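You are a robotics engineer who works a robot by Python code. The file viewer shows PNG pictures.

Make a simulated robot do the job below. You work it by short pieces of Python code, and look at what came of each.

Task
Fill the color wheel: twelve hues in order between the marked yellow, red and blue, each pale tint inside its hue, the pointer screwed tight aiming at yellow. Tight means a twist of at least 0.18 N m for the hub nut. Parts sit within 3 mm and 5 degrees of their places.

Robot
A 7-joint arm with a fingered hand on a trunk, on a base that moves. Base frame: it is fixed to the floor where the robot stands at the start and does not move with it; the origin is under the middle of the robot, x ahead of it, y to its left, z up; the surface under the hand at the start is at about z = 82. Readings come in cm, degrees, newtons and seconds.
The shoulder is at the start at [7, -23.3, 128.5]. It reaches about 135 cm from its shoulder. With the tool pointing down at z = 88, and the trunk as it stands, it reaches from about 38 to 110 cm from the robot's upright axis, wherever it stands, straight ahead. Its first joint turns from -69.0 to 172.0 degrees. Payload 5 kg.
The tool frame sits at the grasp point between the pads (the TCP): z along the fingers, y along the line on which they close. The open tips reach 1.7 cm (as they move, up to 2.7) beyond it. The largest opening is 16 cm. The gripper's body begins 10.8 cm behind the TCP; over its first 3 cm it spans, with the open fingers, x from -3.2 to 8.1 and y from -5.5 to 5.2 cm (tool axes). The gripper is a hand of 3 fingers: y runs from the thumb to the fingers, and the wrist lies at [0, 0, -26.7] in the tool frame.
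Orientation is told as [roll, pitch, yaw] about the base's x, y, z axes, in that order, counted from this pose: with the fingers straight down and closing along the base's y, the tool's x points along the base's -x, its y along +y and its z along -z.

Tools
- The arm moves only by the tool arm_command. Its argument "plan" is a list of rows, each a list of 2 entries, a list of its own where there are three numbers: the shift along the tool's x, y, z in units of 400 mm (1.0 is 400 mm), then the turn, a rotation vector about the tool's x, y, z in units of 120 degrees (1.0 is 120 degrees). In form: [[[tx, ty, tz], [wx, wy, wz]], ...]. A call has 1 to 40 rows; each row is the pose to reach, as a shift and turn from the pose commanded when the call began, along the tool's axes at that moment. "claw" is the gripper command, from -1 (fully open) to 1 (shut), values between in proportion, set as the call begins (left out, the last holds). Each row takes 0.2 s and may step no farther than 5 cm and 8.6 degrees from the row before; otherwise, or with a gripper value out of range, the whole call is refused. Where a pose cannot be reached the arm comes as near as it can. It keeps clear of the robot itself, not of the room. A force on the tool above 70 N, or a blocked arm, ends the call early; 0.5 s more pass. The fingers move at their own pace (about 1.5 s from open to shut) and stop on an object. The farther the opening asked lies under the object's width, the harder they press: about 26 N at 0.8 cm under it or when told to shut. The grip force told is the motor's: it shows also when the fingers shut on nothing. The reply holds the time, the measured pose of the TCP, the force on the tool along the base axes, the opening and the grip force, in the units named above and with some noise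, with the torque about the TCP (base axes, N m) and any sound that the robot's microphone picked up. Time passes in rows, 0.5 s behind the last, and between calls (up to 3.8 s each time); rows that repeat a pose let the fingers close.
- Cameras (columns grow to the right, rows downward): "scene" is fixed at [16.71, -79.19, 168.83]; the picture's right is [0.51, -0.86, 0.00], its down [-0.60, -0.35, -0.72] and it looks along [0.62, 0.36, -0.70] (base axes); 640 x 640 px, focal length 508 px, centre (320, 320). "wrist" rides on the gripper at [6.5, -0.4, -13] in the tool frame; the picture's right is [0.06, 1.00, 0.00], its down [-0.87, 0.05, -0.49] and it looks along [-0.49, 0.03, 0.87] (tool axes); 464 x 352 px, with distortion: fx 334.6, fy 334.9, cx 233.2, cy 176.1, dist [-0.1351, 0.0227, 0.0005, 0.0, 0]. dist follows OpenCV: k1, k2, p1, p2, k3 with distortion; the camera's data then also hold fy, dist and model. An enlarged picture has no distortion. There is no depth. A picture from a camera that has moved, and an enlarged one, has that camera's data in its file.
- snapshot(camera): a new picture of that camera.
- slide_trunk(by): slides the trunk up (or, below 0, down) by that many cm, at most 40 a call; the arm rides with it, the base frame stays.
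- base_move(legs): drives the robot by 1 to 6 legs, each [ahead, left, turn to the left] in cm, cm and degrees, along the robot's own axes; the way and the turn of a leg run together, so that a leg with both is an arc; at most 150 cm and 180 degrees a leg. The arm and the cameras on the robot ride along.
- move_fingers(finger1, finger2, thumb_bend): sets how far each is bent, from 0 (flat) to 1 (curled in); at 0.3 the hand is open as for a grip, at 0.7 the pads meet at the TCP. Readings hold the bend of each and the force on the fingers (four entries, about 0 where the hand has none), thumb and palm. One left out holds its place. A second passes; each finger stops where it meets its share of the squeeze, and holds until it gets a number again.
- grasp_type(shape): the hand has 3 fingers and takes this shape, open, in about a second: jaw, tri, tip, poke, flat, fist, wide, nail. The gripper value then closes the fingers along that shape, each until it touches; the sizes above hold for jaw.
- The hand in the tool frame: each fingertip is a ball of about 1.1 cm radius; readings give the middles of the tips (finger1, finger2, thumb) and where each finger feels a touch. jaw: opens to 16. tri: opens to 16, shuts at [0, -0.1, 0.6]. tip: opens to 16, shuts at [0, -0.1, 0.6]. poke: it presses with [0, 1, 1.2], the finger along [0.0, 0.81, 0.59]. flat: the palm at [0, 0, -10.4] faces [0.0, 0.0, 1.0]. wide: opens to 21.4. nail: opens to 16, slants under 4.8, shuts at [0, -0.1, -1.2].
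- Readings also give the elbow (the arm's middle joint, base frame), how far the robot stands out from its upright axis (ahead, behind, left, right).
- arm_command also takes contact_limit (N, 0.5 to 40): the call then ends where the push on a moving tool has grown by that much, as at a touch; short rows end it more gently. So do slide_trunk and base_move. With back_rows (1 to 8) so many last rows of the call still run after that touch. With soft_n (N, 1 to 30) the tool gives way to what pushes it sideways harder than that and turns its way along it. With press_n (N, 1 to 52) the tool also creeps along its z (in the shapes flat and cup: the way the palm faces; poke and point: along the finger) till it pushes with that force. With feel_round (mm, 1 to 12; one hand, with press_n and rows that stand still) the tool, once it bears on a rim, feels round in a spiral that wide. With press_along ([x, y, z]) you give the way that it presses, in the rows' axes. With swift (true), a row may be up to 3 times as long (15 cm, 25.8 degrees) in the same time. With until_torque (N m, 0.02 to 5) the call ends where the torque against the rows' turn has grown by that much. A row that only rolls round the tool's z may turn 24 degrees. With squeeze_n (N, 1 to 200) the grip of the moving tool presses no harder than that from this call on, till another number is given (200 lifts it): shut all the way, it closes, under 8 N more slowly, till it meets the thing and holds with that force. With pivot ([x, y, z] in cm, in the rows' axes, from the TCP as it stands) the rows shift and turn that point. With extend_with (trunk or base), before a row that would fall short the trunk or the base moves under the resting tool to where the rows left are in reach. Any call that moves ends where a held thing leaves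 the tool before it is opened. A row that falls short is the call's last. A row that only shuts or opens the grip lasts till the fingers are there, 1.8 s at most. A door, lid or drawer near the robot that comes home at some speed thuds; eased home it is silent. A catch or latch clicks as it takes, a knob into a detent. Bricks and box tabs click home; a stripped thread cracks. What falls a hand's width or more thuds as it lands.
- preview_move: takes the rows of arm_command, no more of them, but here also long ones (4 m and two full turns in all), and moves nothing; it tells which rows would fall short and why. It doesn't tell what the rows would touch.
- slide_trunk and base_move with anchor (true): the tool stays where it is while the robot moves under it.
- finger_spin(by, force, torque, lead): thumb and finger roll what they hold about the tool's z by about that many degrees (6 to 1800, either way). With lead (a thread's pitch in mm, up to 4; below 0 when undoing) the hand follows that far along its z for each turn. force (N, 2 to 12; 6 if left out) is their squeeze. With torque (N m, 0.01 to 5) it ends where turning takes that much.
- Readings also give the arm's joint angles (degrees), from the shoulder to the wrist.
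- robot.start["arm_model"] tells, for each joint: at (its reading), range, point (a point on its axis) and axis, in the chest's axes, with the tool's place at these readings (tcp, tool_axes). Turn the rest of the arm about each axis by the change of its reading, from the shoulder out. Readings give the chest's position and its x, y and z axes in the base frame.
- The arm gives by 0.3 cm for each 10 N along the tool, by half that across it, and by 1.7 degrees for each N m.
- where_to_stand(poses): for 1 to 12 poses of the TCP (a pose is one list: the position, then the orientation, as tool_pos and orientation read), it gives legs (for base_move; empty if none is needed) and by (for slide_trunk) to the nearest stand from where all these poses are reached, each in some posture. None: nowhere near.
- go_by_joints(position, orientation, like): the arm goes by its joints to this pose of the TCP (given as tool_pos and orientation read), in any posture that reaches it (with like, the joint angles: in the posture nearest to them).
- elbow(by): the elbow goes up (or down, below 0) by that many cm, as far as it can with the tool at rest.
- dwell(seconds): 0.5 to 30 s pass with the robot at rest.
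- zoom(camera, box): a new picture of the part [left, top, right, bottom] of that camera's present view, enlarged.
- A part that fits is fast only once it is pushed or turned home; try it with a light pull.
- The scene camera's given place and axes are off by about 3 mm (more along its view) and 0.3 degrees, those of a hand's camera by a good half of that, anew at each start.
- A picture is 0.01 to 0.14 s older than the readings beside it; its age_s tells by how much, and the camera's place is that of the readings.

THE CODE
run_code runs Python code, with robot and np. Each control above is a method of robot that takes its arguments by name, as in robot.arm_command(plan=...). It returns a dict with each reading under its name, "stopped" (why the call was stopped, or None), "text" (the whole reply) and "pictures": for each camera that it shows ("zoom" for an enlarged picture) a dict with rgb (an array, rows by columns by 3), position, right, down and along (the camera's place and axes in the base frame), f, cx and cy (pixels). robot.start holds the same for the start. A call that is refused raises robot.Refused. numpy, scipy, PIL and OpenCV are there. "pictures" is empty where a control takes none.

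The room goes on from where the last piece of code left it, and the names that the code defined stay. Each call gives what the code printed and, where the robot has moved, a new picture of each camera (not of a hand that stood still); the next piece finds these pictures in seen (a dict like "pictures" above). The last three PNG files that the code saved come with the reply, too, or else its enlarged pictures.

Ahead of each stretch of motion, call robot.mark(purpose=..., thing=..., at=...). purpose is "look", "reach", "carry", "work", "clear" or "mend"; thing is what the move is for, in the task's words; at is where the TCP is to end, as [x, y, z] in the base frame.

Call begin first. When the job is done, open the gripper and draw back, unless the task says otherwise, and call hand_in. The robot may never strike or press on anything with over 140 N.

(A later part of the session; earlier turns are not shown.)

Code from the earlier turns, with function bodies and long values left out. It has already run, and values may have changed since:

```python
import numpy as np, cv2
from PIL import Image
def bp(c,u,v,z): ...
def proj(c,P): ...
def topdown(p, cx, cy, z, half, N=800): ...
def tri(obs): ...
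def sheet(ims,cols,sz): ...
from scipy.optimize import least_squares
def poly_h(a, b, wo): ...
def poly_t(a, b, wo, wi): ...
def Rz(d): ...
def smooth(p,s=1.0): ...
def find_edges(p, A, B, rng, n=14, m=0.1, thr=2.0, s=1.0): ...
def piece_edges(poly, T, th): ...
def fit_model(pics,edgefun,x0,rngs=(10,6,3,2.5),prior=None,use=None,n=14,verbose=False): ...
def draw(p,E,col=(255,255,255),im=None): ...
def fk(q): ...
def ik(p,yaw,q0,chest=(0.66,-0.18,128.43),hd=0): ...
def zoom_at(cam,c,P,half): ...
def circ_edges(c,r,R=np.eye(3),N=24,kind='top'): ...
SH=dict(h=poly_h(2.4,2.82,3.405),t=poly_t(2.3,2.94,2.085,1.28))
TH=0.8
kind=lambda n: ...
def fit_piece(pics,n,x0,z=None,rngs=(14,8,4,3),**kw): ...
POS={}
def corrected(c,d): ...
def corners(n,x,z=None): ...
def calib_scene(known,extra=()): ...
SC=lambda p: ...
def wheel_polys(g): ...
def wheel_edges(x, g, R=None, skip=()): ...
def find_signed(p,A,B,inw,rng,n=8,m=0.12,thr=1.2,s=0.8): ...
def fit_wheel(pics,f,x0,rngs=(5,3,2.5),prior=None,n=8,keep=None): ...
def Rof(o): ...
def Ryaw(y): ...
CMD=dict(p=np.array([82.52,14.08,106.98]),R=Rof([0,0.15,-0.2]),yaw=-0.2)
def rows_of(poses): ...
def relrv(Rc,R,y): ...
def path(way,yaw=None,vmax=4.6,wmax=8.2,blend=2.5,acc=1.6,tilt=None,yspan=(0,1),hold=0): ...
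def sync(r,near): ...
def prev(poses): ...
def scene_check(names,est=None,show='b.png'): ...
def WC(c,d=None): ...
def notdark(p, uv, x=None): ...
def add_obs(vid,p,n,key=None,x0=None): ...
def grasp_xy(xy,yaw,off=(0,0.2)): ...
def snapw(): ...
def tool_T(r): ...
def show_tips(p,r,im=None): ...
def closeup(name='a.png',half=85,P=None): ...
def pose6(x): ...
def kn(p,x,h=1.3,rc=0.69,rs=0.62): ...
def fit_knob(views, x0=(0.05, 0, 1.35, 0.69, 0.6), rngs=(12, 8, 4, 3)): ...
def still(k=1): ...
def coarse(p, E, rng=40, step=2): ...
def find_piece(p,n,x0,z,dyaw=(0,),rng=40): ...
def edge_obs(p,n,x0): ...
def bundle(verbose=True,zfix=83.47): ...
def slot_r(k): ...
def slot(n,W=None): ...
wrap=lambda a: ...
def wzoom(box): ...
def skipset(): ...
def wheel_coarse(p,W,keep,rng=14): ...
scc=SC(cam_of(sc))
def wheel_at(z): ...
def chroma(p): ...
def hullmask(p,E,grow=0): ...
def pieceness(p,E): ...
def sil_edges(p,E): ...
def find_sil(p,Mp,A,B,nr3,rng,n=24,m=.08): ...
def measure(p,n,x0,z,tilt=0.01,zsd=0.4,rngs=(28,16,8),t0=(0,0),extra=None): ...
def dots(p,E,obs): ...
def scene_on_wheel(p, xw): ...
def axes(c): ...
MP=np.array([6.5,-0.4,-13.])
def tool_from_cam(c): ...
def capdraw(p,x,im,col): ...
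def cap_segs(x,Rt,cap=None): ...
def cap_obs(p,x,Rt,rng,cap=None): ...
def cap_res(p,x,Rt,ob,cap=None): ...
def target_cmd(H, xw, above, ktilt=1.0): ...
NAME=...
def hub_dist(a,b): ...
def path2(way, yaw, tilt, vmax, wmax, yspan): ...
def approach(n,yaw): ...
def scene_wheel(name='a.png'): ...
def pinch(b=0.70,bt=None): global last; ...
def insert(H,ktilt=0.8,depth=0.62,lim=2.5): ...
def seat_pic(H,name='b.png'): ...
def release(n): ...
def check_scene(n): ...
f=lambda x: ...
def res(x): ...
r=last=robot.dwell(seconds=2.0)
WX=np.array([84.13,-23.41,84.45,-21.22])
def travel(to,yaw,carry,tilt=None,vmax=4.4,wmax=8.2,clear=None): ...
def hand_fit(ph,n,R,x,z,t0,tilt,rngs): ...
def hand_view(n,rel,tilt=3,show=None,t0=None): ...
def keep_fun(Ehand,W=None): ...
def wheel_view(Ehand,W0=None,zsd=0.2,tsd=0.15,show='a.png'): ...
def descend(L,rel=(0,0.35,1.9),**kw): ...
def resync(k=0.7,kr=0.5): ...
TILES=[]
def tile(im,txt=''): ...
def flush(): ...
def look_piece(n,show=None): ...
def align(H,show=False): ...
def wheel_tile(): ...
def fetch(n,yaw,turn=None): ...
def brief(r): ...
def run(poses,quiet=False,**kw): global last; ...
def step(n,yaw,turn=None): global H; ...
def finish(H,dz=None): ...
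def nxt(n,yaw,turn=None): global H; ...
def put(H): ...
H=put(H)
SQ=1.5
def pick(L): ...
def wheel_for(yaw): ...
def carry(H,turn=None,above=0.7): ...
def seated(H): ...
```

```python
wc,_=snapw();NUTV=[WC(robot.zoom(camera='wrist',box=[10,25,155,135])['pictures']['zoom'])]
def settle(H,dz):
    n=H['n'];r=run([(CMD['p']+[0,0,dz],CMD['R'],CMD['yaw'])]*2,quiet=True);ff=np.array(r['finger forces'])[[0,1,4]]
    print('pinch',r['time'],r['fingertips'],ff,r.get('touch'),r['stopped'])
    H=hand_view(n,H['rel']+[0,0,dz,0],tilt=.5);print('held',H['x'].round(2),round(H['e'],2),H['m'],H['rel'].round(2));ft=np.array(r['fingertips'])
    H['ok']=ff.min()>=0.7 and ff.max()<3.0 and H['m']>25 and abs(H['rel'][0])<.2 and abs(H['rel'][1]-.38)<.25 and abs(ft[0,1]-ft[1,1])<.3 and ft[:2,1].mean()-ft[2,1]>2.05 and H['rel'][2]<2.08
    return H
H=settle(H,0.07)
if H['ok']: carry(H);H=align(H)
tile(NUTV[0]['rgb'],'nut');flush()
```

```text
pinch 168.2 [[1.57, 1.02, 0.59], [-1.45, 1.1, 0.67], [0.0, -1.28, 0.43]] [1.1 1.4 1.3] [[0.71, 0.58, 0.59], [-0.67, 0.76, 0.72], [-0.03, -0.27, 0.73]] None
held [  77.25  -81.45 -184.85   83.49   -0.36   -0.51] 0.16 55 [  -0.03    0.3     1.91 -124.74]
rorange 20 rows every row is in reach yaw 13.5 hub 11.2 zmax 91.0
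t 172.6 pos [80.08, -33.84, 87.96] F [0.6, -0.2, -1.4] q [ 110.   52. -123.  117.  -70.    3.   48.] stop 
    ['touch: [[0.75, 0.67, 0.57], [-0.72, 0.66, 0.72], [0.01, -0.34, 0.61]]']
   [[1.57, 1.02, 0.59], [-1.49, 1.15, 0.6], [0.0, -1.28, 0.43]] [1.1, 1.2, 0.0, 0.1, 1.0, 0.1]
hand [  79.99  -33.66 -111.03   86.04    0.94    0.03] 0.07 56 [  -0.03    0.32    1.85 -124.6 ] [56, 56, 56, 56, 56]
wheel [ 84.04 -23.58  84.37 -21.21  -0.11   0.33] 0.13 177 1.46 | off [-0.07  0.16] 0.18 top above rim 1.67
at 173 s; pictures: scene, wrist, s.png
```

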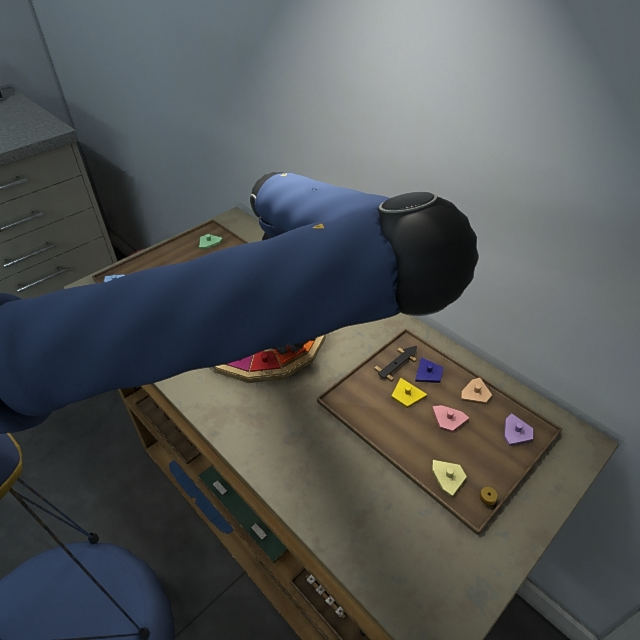

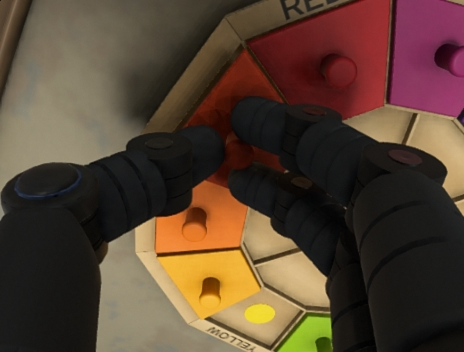

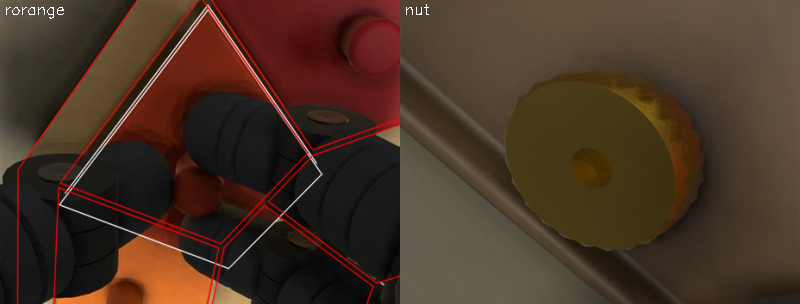

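```python
def descend(L,rel=(0,0.35,1.85),**kw):
    x=L['x'][[0,1,3]].copy();zv=x[2]+rel[2]+CMD['p'][2]-L['t'][2]
    zm=85.33+CMD['p'][2]-(L['t'][2]+last['tool_pos'][2])/2;zt=.45*zv+.55*zm
    cam=L['t']+L['R']@MP;x=cam+(x-cam)*((x[2]+zt-zv)-cam[2])/(x[2]-cam[2])
    pn=CMD['p']+x-L['R']@np.array(rel)-L['t'];print('descend by',(pn-CMD['p']).round(2),'to',pn.round(2),'zv',round(zv,2),'zm',round(zm,2))
    assert abs(zv-zm)<.35
    far=np.linalg.norm(pn[:2]-CMD['p'][:2])>.5
    return run(path([[pn[0],pn[1],CMD['p'][2]-(0.2 if far else 1.0)],pn],vmax=1.0,blend=.3,acc=1.2),quiet=True,**kw)
for n in ['bviolet','yellow','porange','pred','pviolet','pyellow']: POS[n]=POS[n]+[-.25,.1,0]
step('bviolet',13)
```

```text
insert: shift [ 0.07 -0.14 -0.57] yaw -0.18 tilt [-0.9  0.1 -0. ] end z 86.46
t 174.6 pos [80.21, -34.07, 86.43] F [-1.1, -0.7, 1.2] q [ 108.   52. -124.  116.  -69.    1.   48.] stop stopped in row 6: the force on the tool changed by
    ['touch: [[0.76, 0.69, 0.8], [-1.01, 0.7, 1.1], [0.0, -0.79, 1.04]]']
   [2.2, 1.5, 0.0, 0.0, 1.8, 0.0]
hand [  80.3   -33.61 -111.32   84.71    2.31   -0.9 ] 0.1 55 [  -0.05    0.38    1.92 -124.71] [55, 55, 55, 55, 55]
wheel [ 84.16 -23.41  84.47 -21.2   -0.04   0.21] 0.16 151 1.15 | off [0.11 0.04] -0.12 top above rim 0.24
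seated? True
released rorange [[1.48, 2.16, 0.51], [-1.53, 2.06, 0.58], [0.03, -2.12, 0.5]] [0.0, 0.0, 0.0, 0.0, 0.1, 0.0] [-0.2, 0.5, -0.5] None
scene bviolet [ 0.26 -0.08  0.09] 0.22 89
bviolet 13 rows every row is in reach
t 179.0 pos [92.4, -62.76, 88.08] F [0.7, 0.9, 0.7] q [ 111.   58. -129.   83.  -70.   13.   10.] stop 
see bviolet [ 92.38 -62.86 101.87  83.38] e 0.1 m 56 vs [ 0.04 -0.27  0.12]
descend by [ 0.01 -0.24 -2.78] to [ 92.43 -63.11  85.27] zv 85.22 zm 85.31
pinch 181.2 [[1.53, 1.07, 0.69], [-1.47, 1.13, 0.71], [-0.08, -2.0, 0.49]] [1.1 0.4 0.3] [[1.46, 0.84, 1.33], [-0.57, 0.64, 0.61], [0.69, -2.19, 1.87]] None
held [ 92.5  -62.85 100.68  83.55  -0.13  -0.24] 0.12 74 [ 0.    0.24  1.9  87.56]
GRIP NOT OK
at 181 s; pictures: scene, wrist, s.png
```

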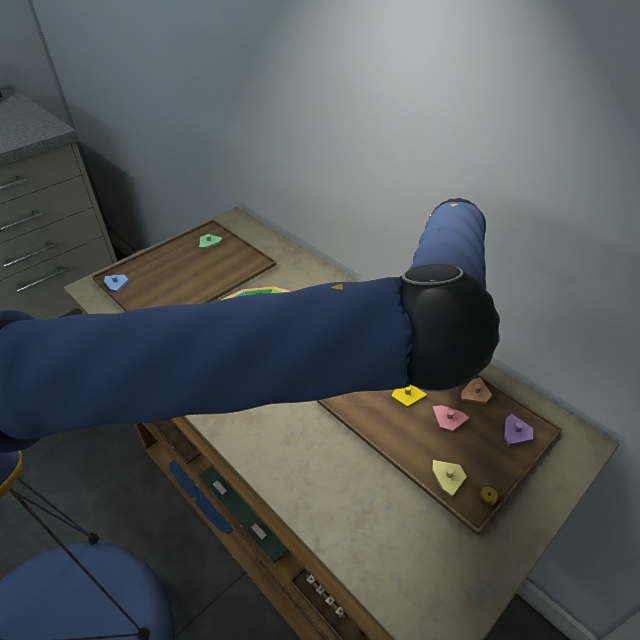

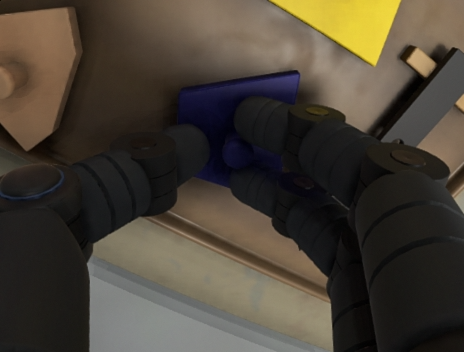

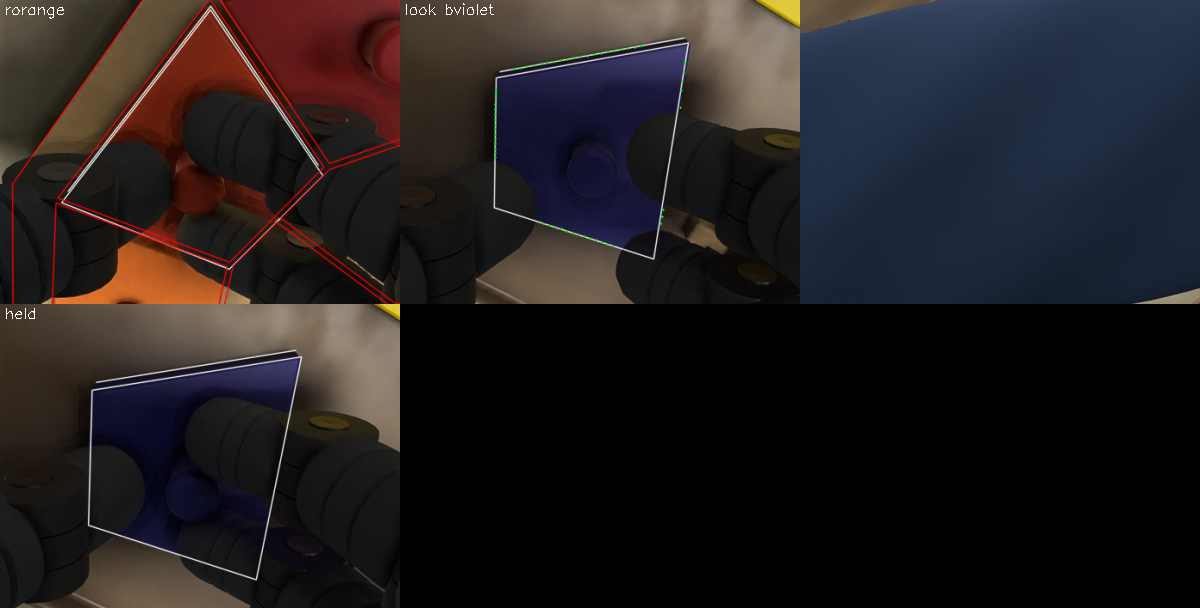

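```python
H=settle(H,0.08)
if not H['ok']:
    r=run(still(1),quiet=True);H=settle(H,0.0) if False else H;print(r['fingertips'],r['finger forces'],r.get('touch'))
    ff=np.array(r['finger forces'])[[0,1,4]];H=hand_view('bviolet',H['rel'],tilt=.5);print(H['rel']);H['ok']=ff.min()>=.8 and ff.max()<2.5 and H['rel'][2]<2.06
if H['ok']: carry(H);H=align(H)
flush()
def pick(L):
    n=L['n'];assert L['m']>30 and L['e']<.5 and np.linalg.norm(L['x'][:2]-POS[n][:2])<.8
    descend(L,rel=(0,0.35,1.9))
    H=hand_view(n,[0,0.35,1.95,wrap(L['x'][2]-CMD['yaw'])],tilt=.3);dz=np.clip(1.965-H['rel'][2],-.12,.12) if H['m']>35 else 0.;print('before closing',H['rel'].round(2),H['m'],'dz',round(dz,2))
    rows=[(CMD['p']+[0,0,dz],CMD['R'],CMD['yaw'])]*(2 if abs(dz)>.02 else 1)
    r=run(rows if abs(dz)>.02 else still(1),claw=1,squeeze_n=SQ,quiet=True);ff=np.array(r['finger forces'])[[0,1,4]]
    if ff.min()<.7 and abs(dz)>.02: r=run(still(1),quiet=True);ff=np.array(r['finger forces'])[[0,1,4]]
    print('pinch',r['time'],r['fingertips'],ff,r.get('touch'),r['stopped'])
    H=hand_view(n,[0,0.33,1.96,H['rel'][3]],tilt=.5);print('held',H['x'].round(2),round(H['e'],2),H['m'],H['rel'].round(2))
    ft=np.array(r['fingertips'])
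    H['ok']=ff.min()>=0.7 and ff.max()<3.0 and H['m']>25 and abs(H['rel'][0])<.2 and abs(H['rel'][1]-.35)<.25 and abs(ft[0,1]-ft[1,1])<.3 and 2.6>ft[:2,1].mean()-ft[2,1]>2.05 and H['rel'][2]<2.07
    if not H['ok']: print('GRIP NOT OK');tile(draw(H['p'],H['E']),'held')
    return H
def descend(L,rel=(0,0.35,1.9),**kw):
    x=L['x'][[0,1,3]].copy();zv=x[2]+rel[2]+CMD['p'][2]-L['t'][2]
    zm=85.38+CMD['p'][2]-(L['t'][2]+last['tool_pos'][2])/2;zt=.45*zv+.55*zm
    cam=L['t']+L['R']@MP;x=cam+(x-cam)*((x[2]+zt-zv)-cam[2])/(x[2]-cam[2])
    pn=CMD['p']+x-L['R']@np.array(rel)-L['t'];print('descend by',(pn-CMD['p']).round(2),'to',pn.round(2),'zv',round(zv,2),'zm',round(zm,2))
    assert abs(zv-zm)<.35
    far=np.linalg.norm(pn[:2]-CMD['p'][:2])>.5
    return run(path([[pn[0],pn[1],CMD['p'][2]-(0.2 if far else 1.0)],pn],vmax=1.0,blend=.3,acc=1.2),quiet=True,**kw)
```

```text
pinch 181.8 [[1.51, 0.88, 0.59], [-1.46, 0.92, 0.57], [0.01, -1.79, 0.41]] [0.2 0.1 0.3] None None
held [ 92.61 -63.23 100.58  83.49  -0.33  -0.08] 0.18 71 [-0.03 -0.14  1.92 87.46]
[[1.51, 0.88, 0.59], [-1.46, 0.92, 0.57], [-0.07, -1.75, 0.41]] [0.3, 0.1, 0.1, 0.0, 0.4, 0.0] [None, None, [-0.06, -0.51, 0.59]]
[-0.028 -0.121  1.924 87.537]
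at 182 s; pictures: scene, wrist, 588_zoom.png, 591_zoom.png
```

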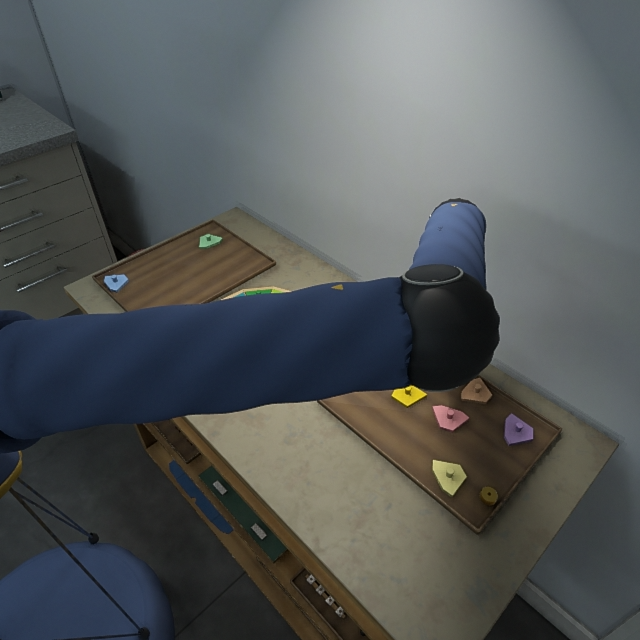

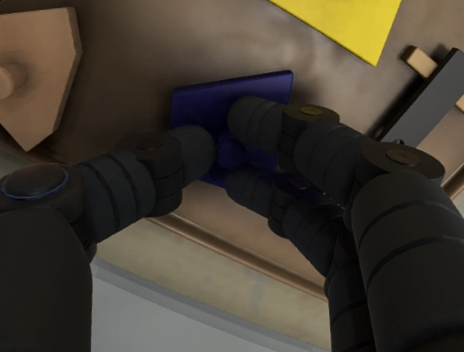

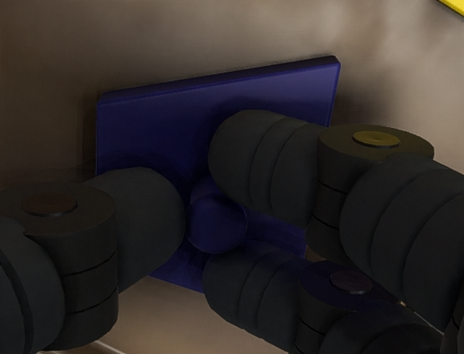

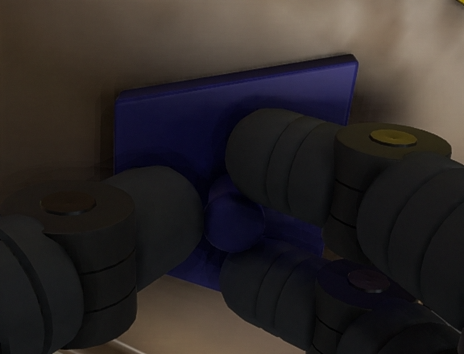

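```python
robot.mark(purpose='mend',thing=NAME['bviolet'],at=[float(a) for a in CMD['p']])
d=CMD['R']@np.array([H['rel'][0],H['rel'][1]-0.3,0])+[0,0,1.975-H['rel'][2]]
r=run([(CMD['p']+d*a,CMD['R'],CMD['yaw']) for a in (0,.5,1.)],claw=0.8,squeeze_n=10,quiet=True)
def close_on(n,rel):
    r=run(still(1),claw=1,squeeze_n=SQ,quiet=True);ff=np.array(r['finger forces'])[[0,1,4]]
    print('pinch',r['time'],r['fingertips'],ff,r.get('touch'),r['stopped'])
    H=hand_view(n,rel,tilt=.5);print('held',H['x'].round(2),round(H['e'],2),H['m'],H['rel'].round(2));ft=np.array(r['fingertips'])
    H['ok']=ff.min()>=0.7 and ff.max()<3.0 and H['m']>25 and abs(H['rel'][0])<.2 and abs(H['rel'][1]-.35)<.25 and abs(ft[0,1]-ft[1,1])<.3 and 2.6>ft[:2,1].mean()-ft[2,1]>2.05 and H['rel'][2]<2.07
    if not H['ok']: print('GRIP NOT OK');tile(draw(H['p'],H['E']),'held')
    return H
H=close_on('bviolet',[0,.32,1.97,H['rel'][3]])
if H['ok']: carry(H);H=align(H)
flush()
```

```text
pinch 184.7 [[1.46, 0.98, 0.59], [-1.48, 1.0, 0.61], [-0.1, -1.37, 0.54]] [1.4 1.3 0.9] [[0.74, 0.71, 0.58], [-0.67, 0.55, 0.59], [0.06, -0.31, 0.57]] None
held [ 92.65 -63.37  99.21  83.49  -0.21  -0.11] 0.19 72 [-0.04  0.22  1.95 86.08]
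bviolet 21 rows every row is in reach yaw 42.7 hub 7.9 zmax 91.0
t 189.3 pos [77.62, -15.0, 87.88] F [-0.3, 0.4, -0.3] q [ 105.   36. -116.  121.  -70.    1.   40.] stop 
    ['touch: [[0.59, 0.69, 0.57], [-0.7, 0.72, 0.62], [-0.01, -0.33, 0.58]]']
   [[1.53, 1.03, 0.71], [-1.48, 1.0, 0.61], [0.04, -1.27, 0.51]] [1.2, 1.2, 0.0, 0.1, 1.1, 0.0]
hand [ 77.57 -14.9  128.47  86.26  -1.74  -0.37] 0.3 62 [-0.07  0.26  1.84 85.98] [62, 62, 62, 62, 61]
wheel [ 84.14 -23.46  84.57 -21.18  -0.14  -0.12] 0.15 179 2.32 | off [0.31 0.  ] -0.35 top above rim 1.69
at 189 s; pictures: scene, wrist, s.png
```

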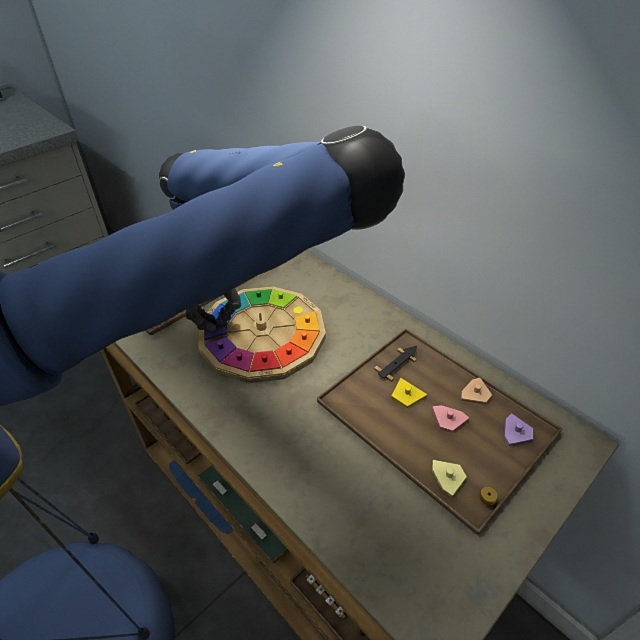

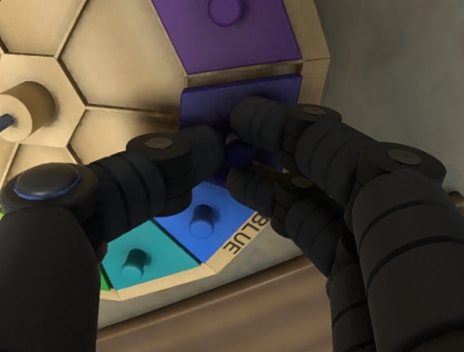

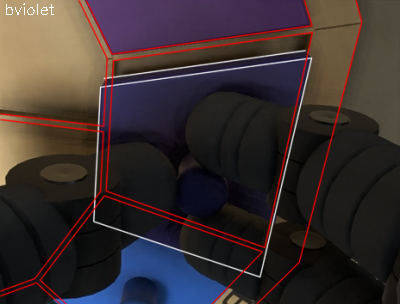

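```python
ZSD=[.15]
def hand_fit(ph,n,R,x,z,t0,tilt,rngs):
    x,e,m,E=measure(ph,n,x[:3],z,tilt=tilt,zsd=ZSD[0],t0=t0,rngs=rngs);o1=measure.obs
    f=lambda x:piece_edges(SH[kind(n)],pose6(x),TH)
    for rng in (5,2.5):
        ob=cap_obs(ph,x,R,rng)
        def raw(x):
            E=f(x);return np.concatenate([w*((proj(ph,E[ei][0]+(E[ei][1]-E[ei][0])*M[:,:1])-M[:,1:3])*M[:,3:5]).sum(1) for ei,M,w in o1]+[0.8*cap_res(ph,x,R,ob)])
        def res(x):
            r=raw(x);r=np.sign(r)*.7*np.sqrt(np.log1p((r/.7)**2));return np.r_[r,np.array([(x[3]-z)/ZSD[0],(x[4]-t0[0])/tilt,(x[5]-t0[1])/tilt])*1.0]
        s=least_squares(res,x);x=s.x
    r=raw(x);return x,r,o1+[(0,M,1) for i,M in ob],f(x),(abs(r)<.6).sum()
_align=align
def align(H,show=False):
    H=dict(H);H['rel']=H['rel'].copy();H['rel'][2]=np.clip(H['rel'][2],1.93,2.03);ZSD[0]=.04
    try: return _align(H,show)
    finally: ZSD[0]=.15
H=align(H);TILES.clear()
step('yellow',15)
```

```text
hand [ 77.59 -14.9  128.16  86.14  -0.88  -2.14] 0.28 46 [-0.09  0.25  1.96 85.67] [46, 45, 45, 45, 45]
wheel [ 84.14 -23.46  84.57 -21.18  -0.14  -0.12] 0.15 181 2.36 | off [0.33 0.  ] -0.66 top above rim 1.58
insert: shift [-0.27 -0.02 -0.49] yaw 0.66 tilt [ 0.7  1.5 -0. ] end z 86.6
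t 191.2 pos [77.42, -15.04, 86.84] F [1.0, -0.7, -0.2] q [ 104.   36. -116.  120.  -69.    2.   38.] stop stopped in row 6: the force on the tool changed by
    ['touch: [[0.71, 0.7, 0.69], [-0.88, 0.59, 0.67], [-0.04, -0.29, 0.57]]']
   [1.4, 1.4, 0.1, 0.1, 1.1, 0.0]
hand [ 77.33 -14.8  129.11  84.94   0.78   1.03] 0.24 46 [-0.11  0.24  1.99 85.96] [46, 44, 44, 44, 43]
wheel [ 84.21 -23.38  84.48 -21.2   -0.22  -0.14] 0.17 154 1.98 | off [0.01 0.02] 0.31 top above rim 0.46
seated? True
released bviolet [[1.56, 2.09, 0.59], [-1.5, 2.14, 0.64], [-0.04, -2.21, 0.57]] [0.0, 0.1, 0.0, 0.0, 0.0, 0.0] [-0.1, 1.1, 0.4] None
scene yellow [ 0.26 -0.09 -0.05] 0.14 144
yellow 17 rows every row is in reach
t 196.5 pos [84.49, -61.12, 87.91] F [-0.3, -0.5, -0.8] q [ 111.   67. -124.   96.  -75.    6.   12.] stop 
see yellow [ 84.26 -61.03 -11.42  83.56] e 0.07 m 65 vs [-0.   -0.18 -0.07]
descend by [-0.17 -0.19 -2.52] to [ 84.29 -61.33  85.43] zv 85.47 zm 85.4
before closing [ -0.02   0.34   1.93 -26.48] 74 dz 0.04
pinch 199.1 [[1.4, 1.05, 0.58], [-1.44, 1.02, 0.59], [0.04, -1.33, 0.54]] [1.4 1.5 1.1] [[0.6, 0.79, 0.69], [-0.58, 0.82, 0.71], [0.06, -0.2, 0.69]] None
held [ 84.24 -60.85 -11.52  83.54   0.44  -0.06] 0.09 66 [  0.02   0.35   1.92 -26.62]
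yellow 16 rows every row is in reach yaw 5.4 hub 11.3 zmax 91.0
t 202.8 pos [94.49, -27.58, 87.84] F [-0.4, 0.1, -0.2] q [ 102.   40. -115.   97.  -72.    7.   50.] stop 
    ['touch: [[0.53, 0.82, 0.62], [-0.58, 0.76, 0.56], [0.01, -0.17, 0.74]]']
   [[1.4, 1.05, 0.58], [-1.53, 1.1, 0.65], [0.04, -1.33, 0.54]] [1.3, 1.4, 0.0, 0.1, 0.9, 0.0]
hand [ 94.51 -27.28 -20.86  85.99   2.42   0.28] 0.09 60 [  0.02   0.4    1.91 -26.41] [60, 59, 48, 48, 48]
wheel [ 84.22 -23.45  84.43 -21.33  -0.34  -0.02] 0.3 158 2.44 | off [0.06 0.16] 0.46 top above rim 1.56
at 203 s; pictures: scene, wrist, s.png
```

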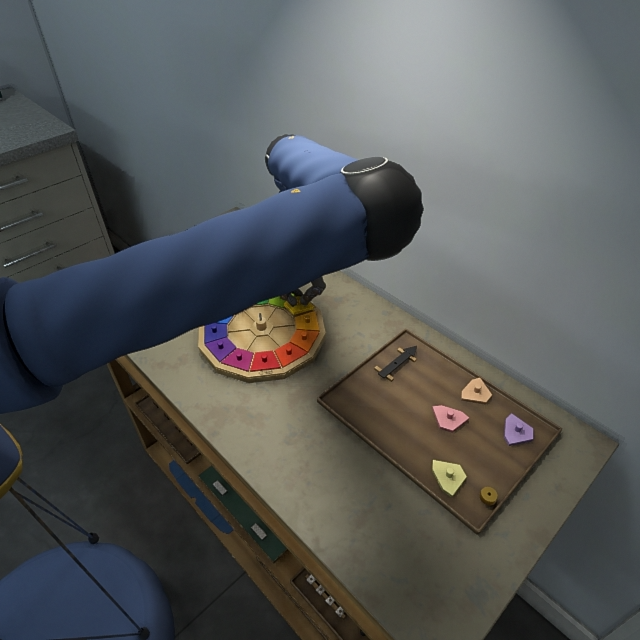

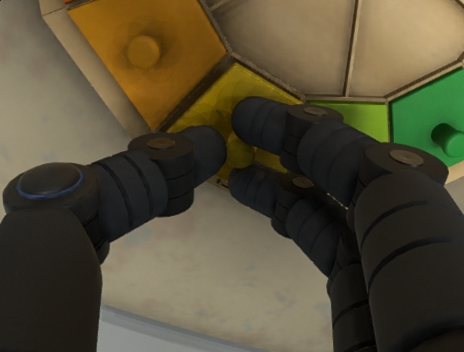

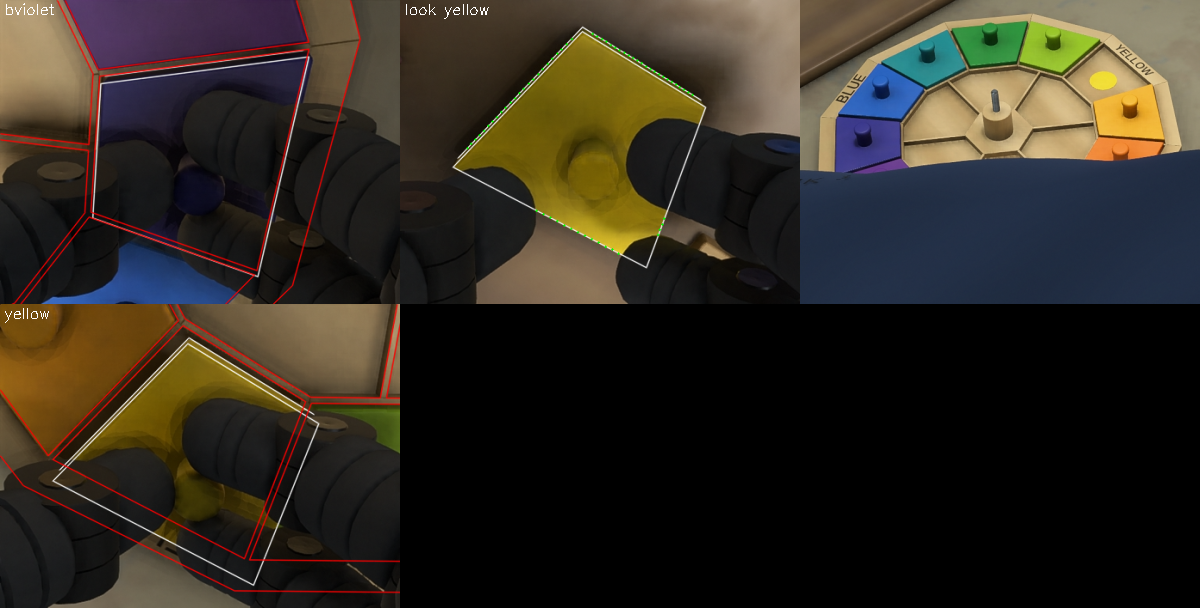

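```python
step('pblue',-8)
```

```text
insert: shift [-0.07 -0.1  -0.45] yaw -0.46 tilt [-1.9 -0.2  0. ] end z 86.54
t 204.5 pos [94.34, -27.74, 86.62] F [-0.3, 0.1, 1.3] q [ 102.   39. -116.   96.  -72.    6.   52.] stop 
    ['touch: [[0.82, 0.81, 0.64], [-0.61, 0.88, 0.54], [-0.06, -0.18, 0.58]]']
   [2.2, 1.3, 0.0, 0.0, 1.3, 0.0]
hand [ 94.56 -27.36 -21.08  84.74   0.41   1.34] 0.07 62 [  0.     0.41   1.91 -26.16] [62, 62, 62, 62, 62]
wheel [ 84.29 -23.39  84.5  -21.35  -0.4   -0.24] 0.17 130 1.99 | off [0.04 0.03] 0.28 top above rim 0.23
seated? True
released yellow [[1.51, 2.23, 0.64], [-1.46, 2.13, 0.76], [-0.07, -2.27, 0.52]] [0.0, 0.1, 0.1, 0.0, 0.1, 0.0] [1.0, -0.2, 0.2] None
scene pblue [ 0.  0. -0.] 9 0
pblue 17 rows every row is in reach
t 210.1 pos [79.91, 20.6, 88.06] F [0.5, -0.7, -0.8] q [ 101.   -0. -109.   97.  -70.    8.  105.] stop 
see pblue [ 79.77  21.01 159.27  83.48] e 0.06 m 112 vs [-0.05  0.15 -0.25]
descend by [-0.19 -0.01 -2.71] to [79.68 20.6  85.34] zv 85.33 zm 85.36
before closing [ -0.06   0.31   1.96 167.74] 118 dz 0.01
pinch 212.4 [[1.44, 1.43, 0.73], [-1.51, 1.37, 0.73], [0.0, -1.47, 0.55]] [1.4 0.9 3.6] [[1.47, 1.14, 1.69], [-1.39, 1.24, 1.91], [0.06, -1.8, 1.88]] None
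held [ 79.72  20.87 159.54  83.32  -0.43  -0.47] 0.06 121 [  0.01   0.33   1.94 167.7 ]
GRIP NOT OK
at 212 s; pictures: scene, wrist, s.png
```

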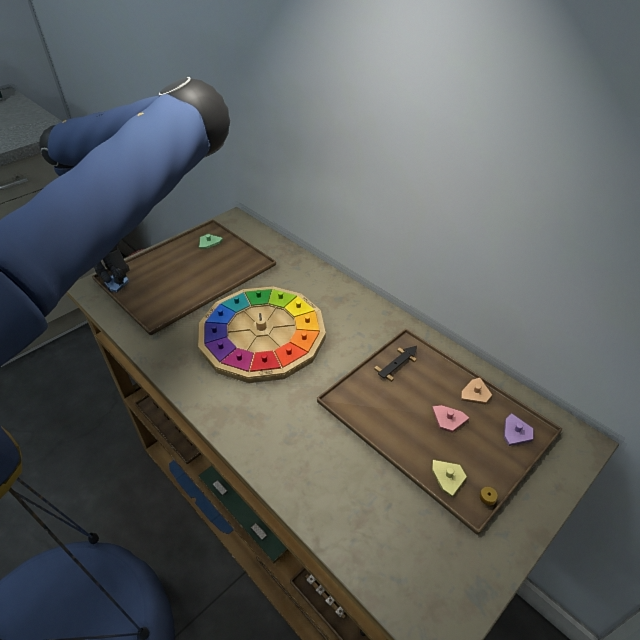

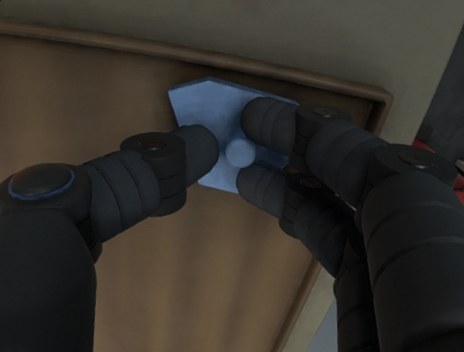

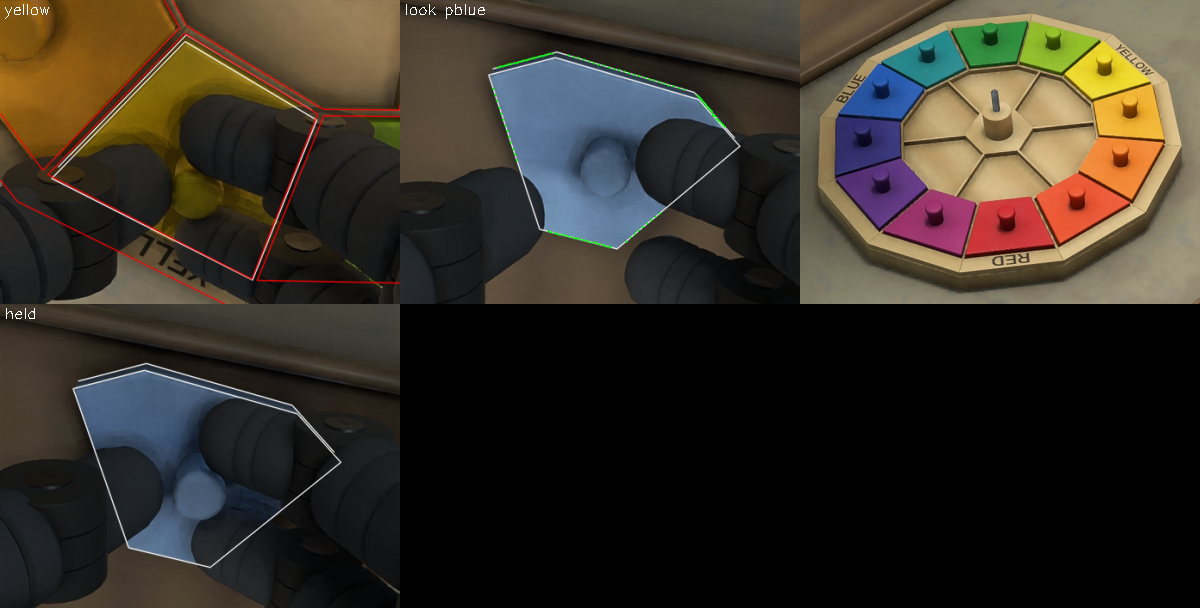

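```python
SH['t']=SH['t']*0.995
H['rel'][2]=1.86
r=run([(CMD['p']+[0,0,.11],CMD['R'],CMD['yaw'])]*3,quiet=True);ff=np.array(r['finger forces'])[[0,1,4]];print(r['fingertips'],ff,r.get('touch'),r['stopped'])
H=hand_view('pblue',[0,.33,1.96,H['rel'][3]],tilt=.5);print('held',H['x'].round(2),round(H['e'],2),H['m'],H['rel'].round(2));ft=np.array(r['fingertips'])
H['ok']=ff.min()>=0.8 and ff.max()<2.5 and 2.55>ft[:2,1].mean()-ft[2,1]>2.1 and H['rel'][2]<2.05
if H['ok']: carry(H);H=align(H,show=True)
else: tile(draw(H['p'],H['E']))
flush()
```

```text
[[1.53, 1.05, 0.66], [-1.54, 1.04, 0.6], [0.03, -1.29, 0.5]] [2.4 1.3 2.5] [[0.98, 0.8, 1.01], [-0.56, 0.8, 0.59], [0.1, -1.02, 1.35]] None
held [ 79.69  20.83 159.62  83.4   -0.41  -0.58] 0.07 119 [  0.01   0.34   1.86 167.79]
at 213 s; pictures: scene, wrist, s.png
```

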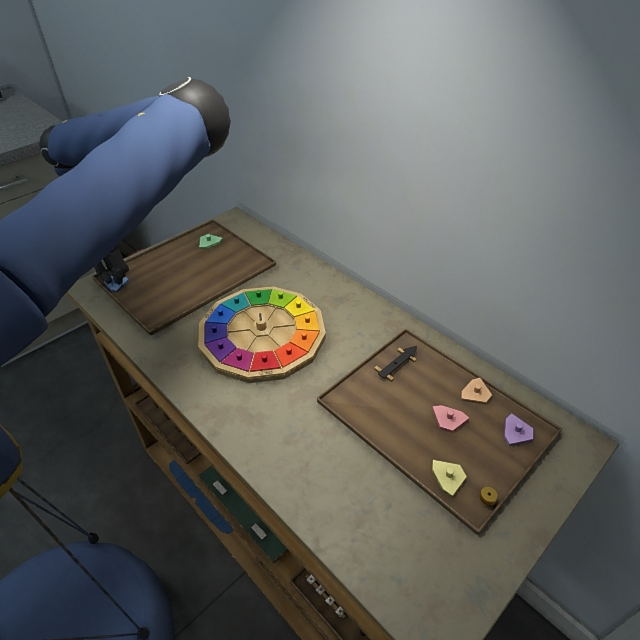

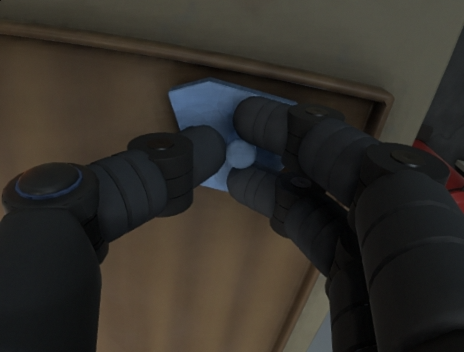

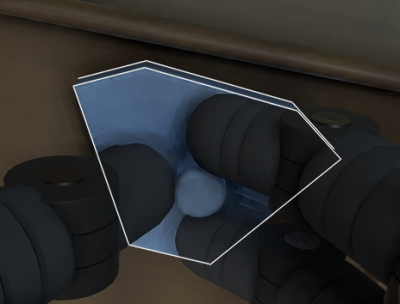

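```python
def align(H,show=False):
    H=dict(H);H['rel']=H['rel'].copy();H['rel'][2]=np.clip(H['rel'][2],1.88,2.03);ZSD[0]=.06
    try: return _align(H,show)
    finally: ZSD[0]=.15
carry(H);H=align(H,show=True);flush()
```

```text
pblue 17 rows every row is in reach yaw -69.0 hub 5.5 zmax 91.0
t 217.7 pos [82.98, -18.08, 87.61] F [-0.1, -0.6, -0.1] q [ 104.   37. -115.  114.  -70.    3.  144.] stop 
    ['touch: [[0.69, 0.84, 0.7], [-0.62, 0.63, 0.62], [-0.11, -0.14, 0.57]]']
   [[1.53, 1.05, 0.66], [-1.54, 1.04, 0.6], [0.03, -1.29, 0.5]] [1.4, 1.2, 0.1, 0.1, 0.9, 0.1]
hand [ 83.27 -17.87  99.43  85.84  -0.6   -0.92] 0.07 99 [  0.     0.35   1.89 168.29] [99, 99, 99, 99, 99]
wheel [ 83.99 -23.28  84.5  -21.22   0.15   0.12] 0.12 169 2.19 | off [ 0.12 -0.03] 0.65 top above rim 1.34
at 218 s; pictures: scene, wrist, a.png, s.png
```

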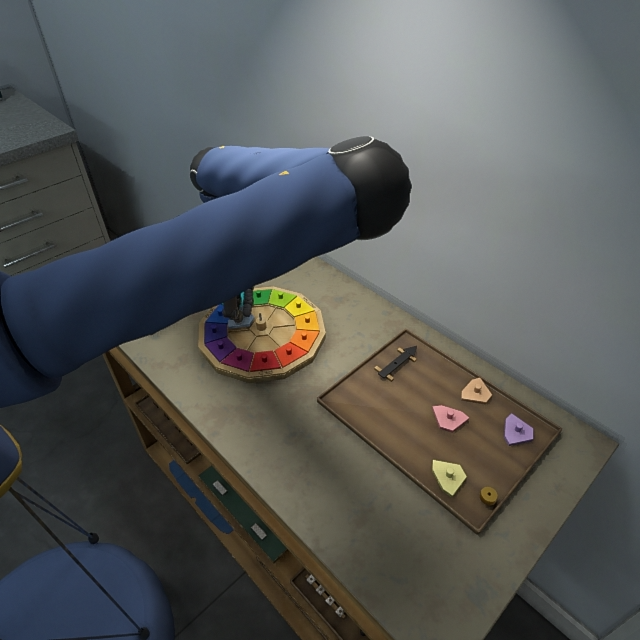

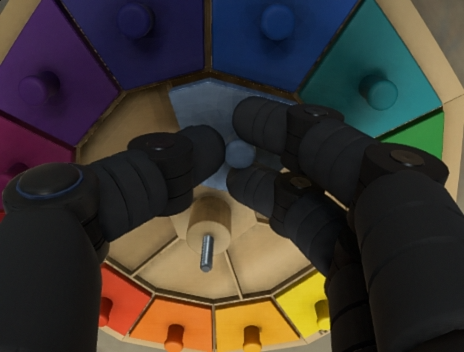

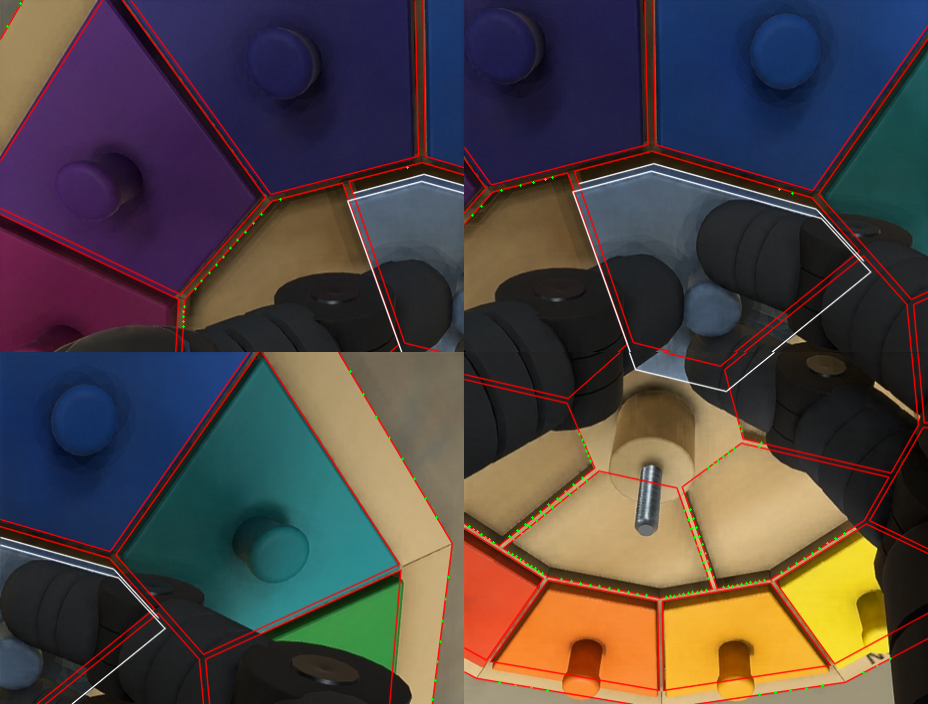

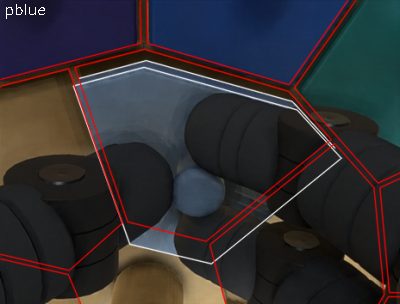

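```python
wc,_=snapw();STUDV=[(WC(zoom_at('wrist',WC(wc),[84.05,-23.35,87.5],55)),H['xw'].copy())]
step('pgreen',-88)
```

```text
insert: shift [-0.1   0.02 -0.24] yaw -0.65 tilt [0.4 0.7 0. ] end z 86.59
t 219.7 pos [82.96, -18.07, 86.63] F [-0.3, 0.3, 1.8] q [ 103.   37. -115.  113.  -70.    3.  144.] stop stopped in row 6: the force on the tool changed by
    ['touch: [[0.7, 0.8, 0.61], [-1.27, 0.71, 1.07], [-0.24, -0.83, 1.26]]']
   [1.7, 2.1, 0.1, 0.1, 1.6, 0.0]
hand [ 83.22 -17.91  98.81  84.68  -0.85   0.46] 0.1 65 [ -0.03   0.33   1.93 168.33] [65, 57, 57, 57, 57]
wheel [ 84.03 -23.33  84.4  -21.21   0.29   0.2 ] 0.13 162 2.58 | off [ 0.02 -0.01] 0.02 top above rim 0.28
seated? True
released pblue [[1.51, 2.14, 0.6], [-1.41, 2.04, 0.6], [0.04, -2.22, 0.5]] [0.0, 0.0, 0.0, 0.0, 0.1, 0.0] [-0.1, -0.3, -0.8] None
scene pgreen [-0.  0.  0.] 9 0
pgreen 14 rows every row is in reach
t 224.8 pos [106.7, 11.39, 88.08] F [0.7, -0.6, -0.2] q [  97.   -1. -113.   58.  -74.   18.  148.] stop 
see pgreen [ 106.87   11.68 -113.37   83.49] e 0.06 m 85 vs [-0.16  0.21 -0.02]
descend by [-0.26  0.2  -2.65] to [106.48  11.63  85.38] zv 85.41 zm 85.36
before closing [  0.11   0.26   1.91 -25.26] 75 dz 0.05
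pinch 227.3 [[1.52, 1.12, 0.55], [-1.51, 1.11, 0.57], [-0.08, -1.34, 0.48]] [1.5 1.1 1.4] [[0.65, 0.85, 0.63], [-0.58, 0.85, 0.6], [0.18, -0.52, 0.95]] None
held [ 106.93   11.57 -113.81   83.56   -0.12   -0.11] 0.08 69 [  0.02   0.35   1.88 -25.77]
pgreen 23 rows every row is in reach yaw 64.6 hub 5.9 zmax 91.0
t 232.4 pos [89.04, -20.17, 87.85] F [1.0, -0.8, 0.9] q [ 109.   34. -125.  106.  -63.    9.    4.] stop 
    ['touch: [[0.59, 0.81, 0.65], [-0.64, 0.77, 0.63], [-0.04, -0.2, 0.6]]']
   [[1.52, 1.12, 0.55], [-1.51, 1.11, 0.57], [-0.08, -1.34, 0.48]] [1.4, 1.2, 0.1, 0.1, 1.0, 0.0]
hand [ 88.65 -20.14  39.73  85.97  -0.69   0.51] 0.09 24 [  0.02   0.36   1.88 -24.83] [24, 18, 18, 18, -7]
wheel [ 84.24 -23.37  84.41 -21.26  -0.14   0.06] 0.12 159 1.94 | off [ 0.13 -0.21] 0.98 top above rim 1.56
at 232 s; pictures: scene, wrist, s.png
```

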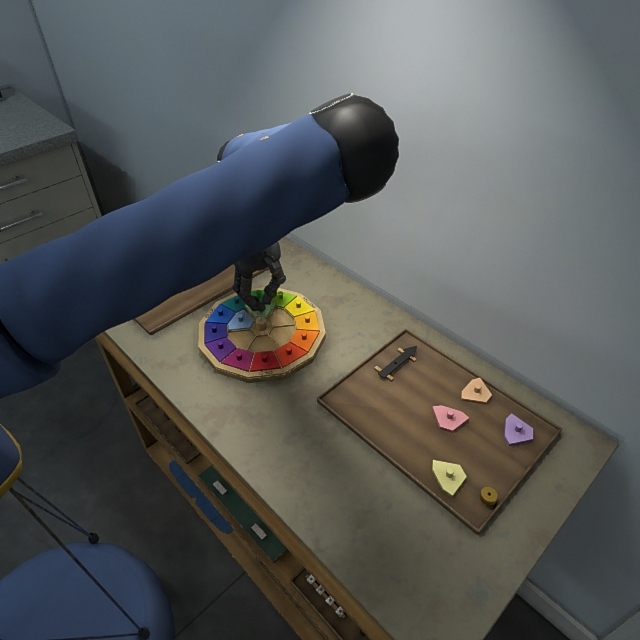

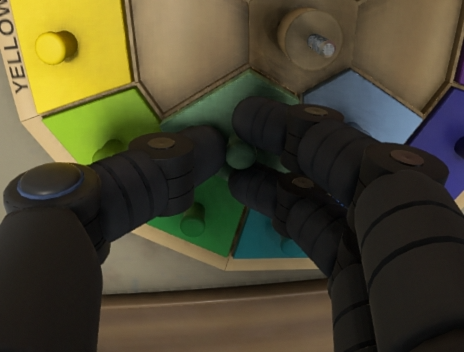

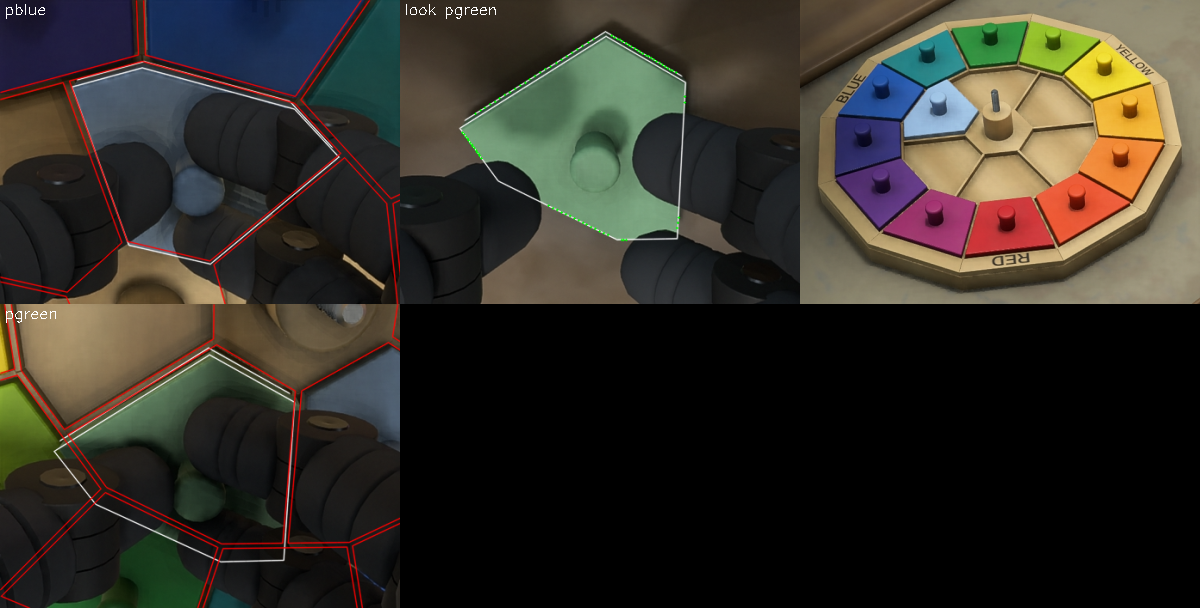

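```python
def notdark(p,uv,x=None):
    if '_dark' not in p:
        a=cv2.GaussianBlur(p['rgb'],(0,0),1.5).astype(float)+4;mx=a.max(-1);mn=a.min(-1)
        d=((mx<80)&(a[...,2]>=a[...,0]*.86)&((mx-mn)/mx<.24)&(a[...,1]<(a[...,0]+a[...,2])/2*1.07)).astype(np.uint8)
        d=cv2.morphologyEx(d,cv2.MORPH_OPEN,np.ones((9,9),np.uint8))
        p['_dark']=cv2.dilate(d,np.ones((9,9),np.uint8))
    H_,Wd=p['_dark'].shape
    return p['_dark'][np.clip(uv[:,1].astype(int),0,H_-1),np.clip(uv[:,0].astype(int),0,Wd-1)]==0
H['rel']=np.array([.02,.35,1.88,-25.5]);H=align(H);TILES.clear()
def bright(H,name='s.png'):
    p=H['p'];im=np.clip(255*(p['rgb']/255.)**.55,0,255).astype(np.uint8);im=cv2.resize(im,None,fx=2,fy=2,interpolation=cv2.INTER_CUBIC)
    for A,B,k,nr in H['E']:
        if k=='bot' and nr@(p['position']-A)<0: continue
        for q in proj(p,A+(B-A)*np.linspace(0,1,12)[:,None])*2-.5: cv2.circle(im,(int(round(q[0])),int(round(q[1]))),1,(255,0,0),-1)
    Image.fromarray(im).save(name)
bright(H)
```

```text
hand [ 88.6  -20.11  39.02  86.02   1.68   2.23] 0.12 74 [  0.01   0.43   1.82 -25.54] [74, 74, 74, 74, 74]
wheel [ 84.24 -23.37  84.41 -21.25  -0.14   0.06] 0.12 157 1.95 | off [ 0.07 -0.18] 0.27 top above rim 1.61
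at 232 s; pictures: s.png
```

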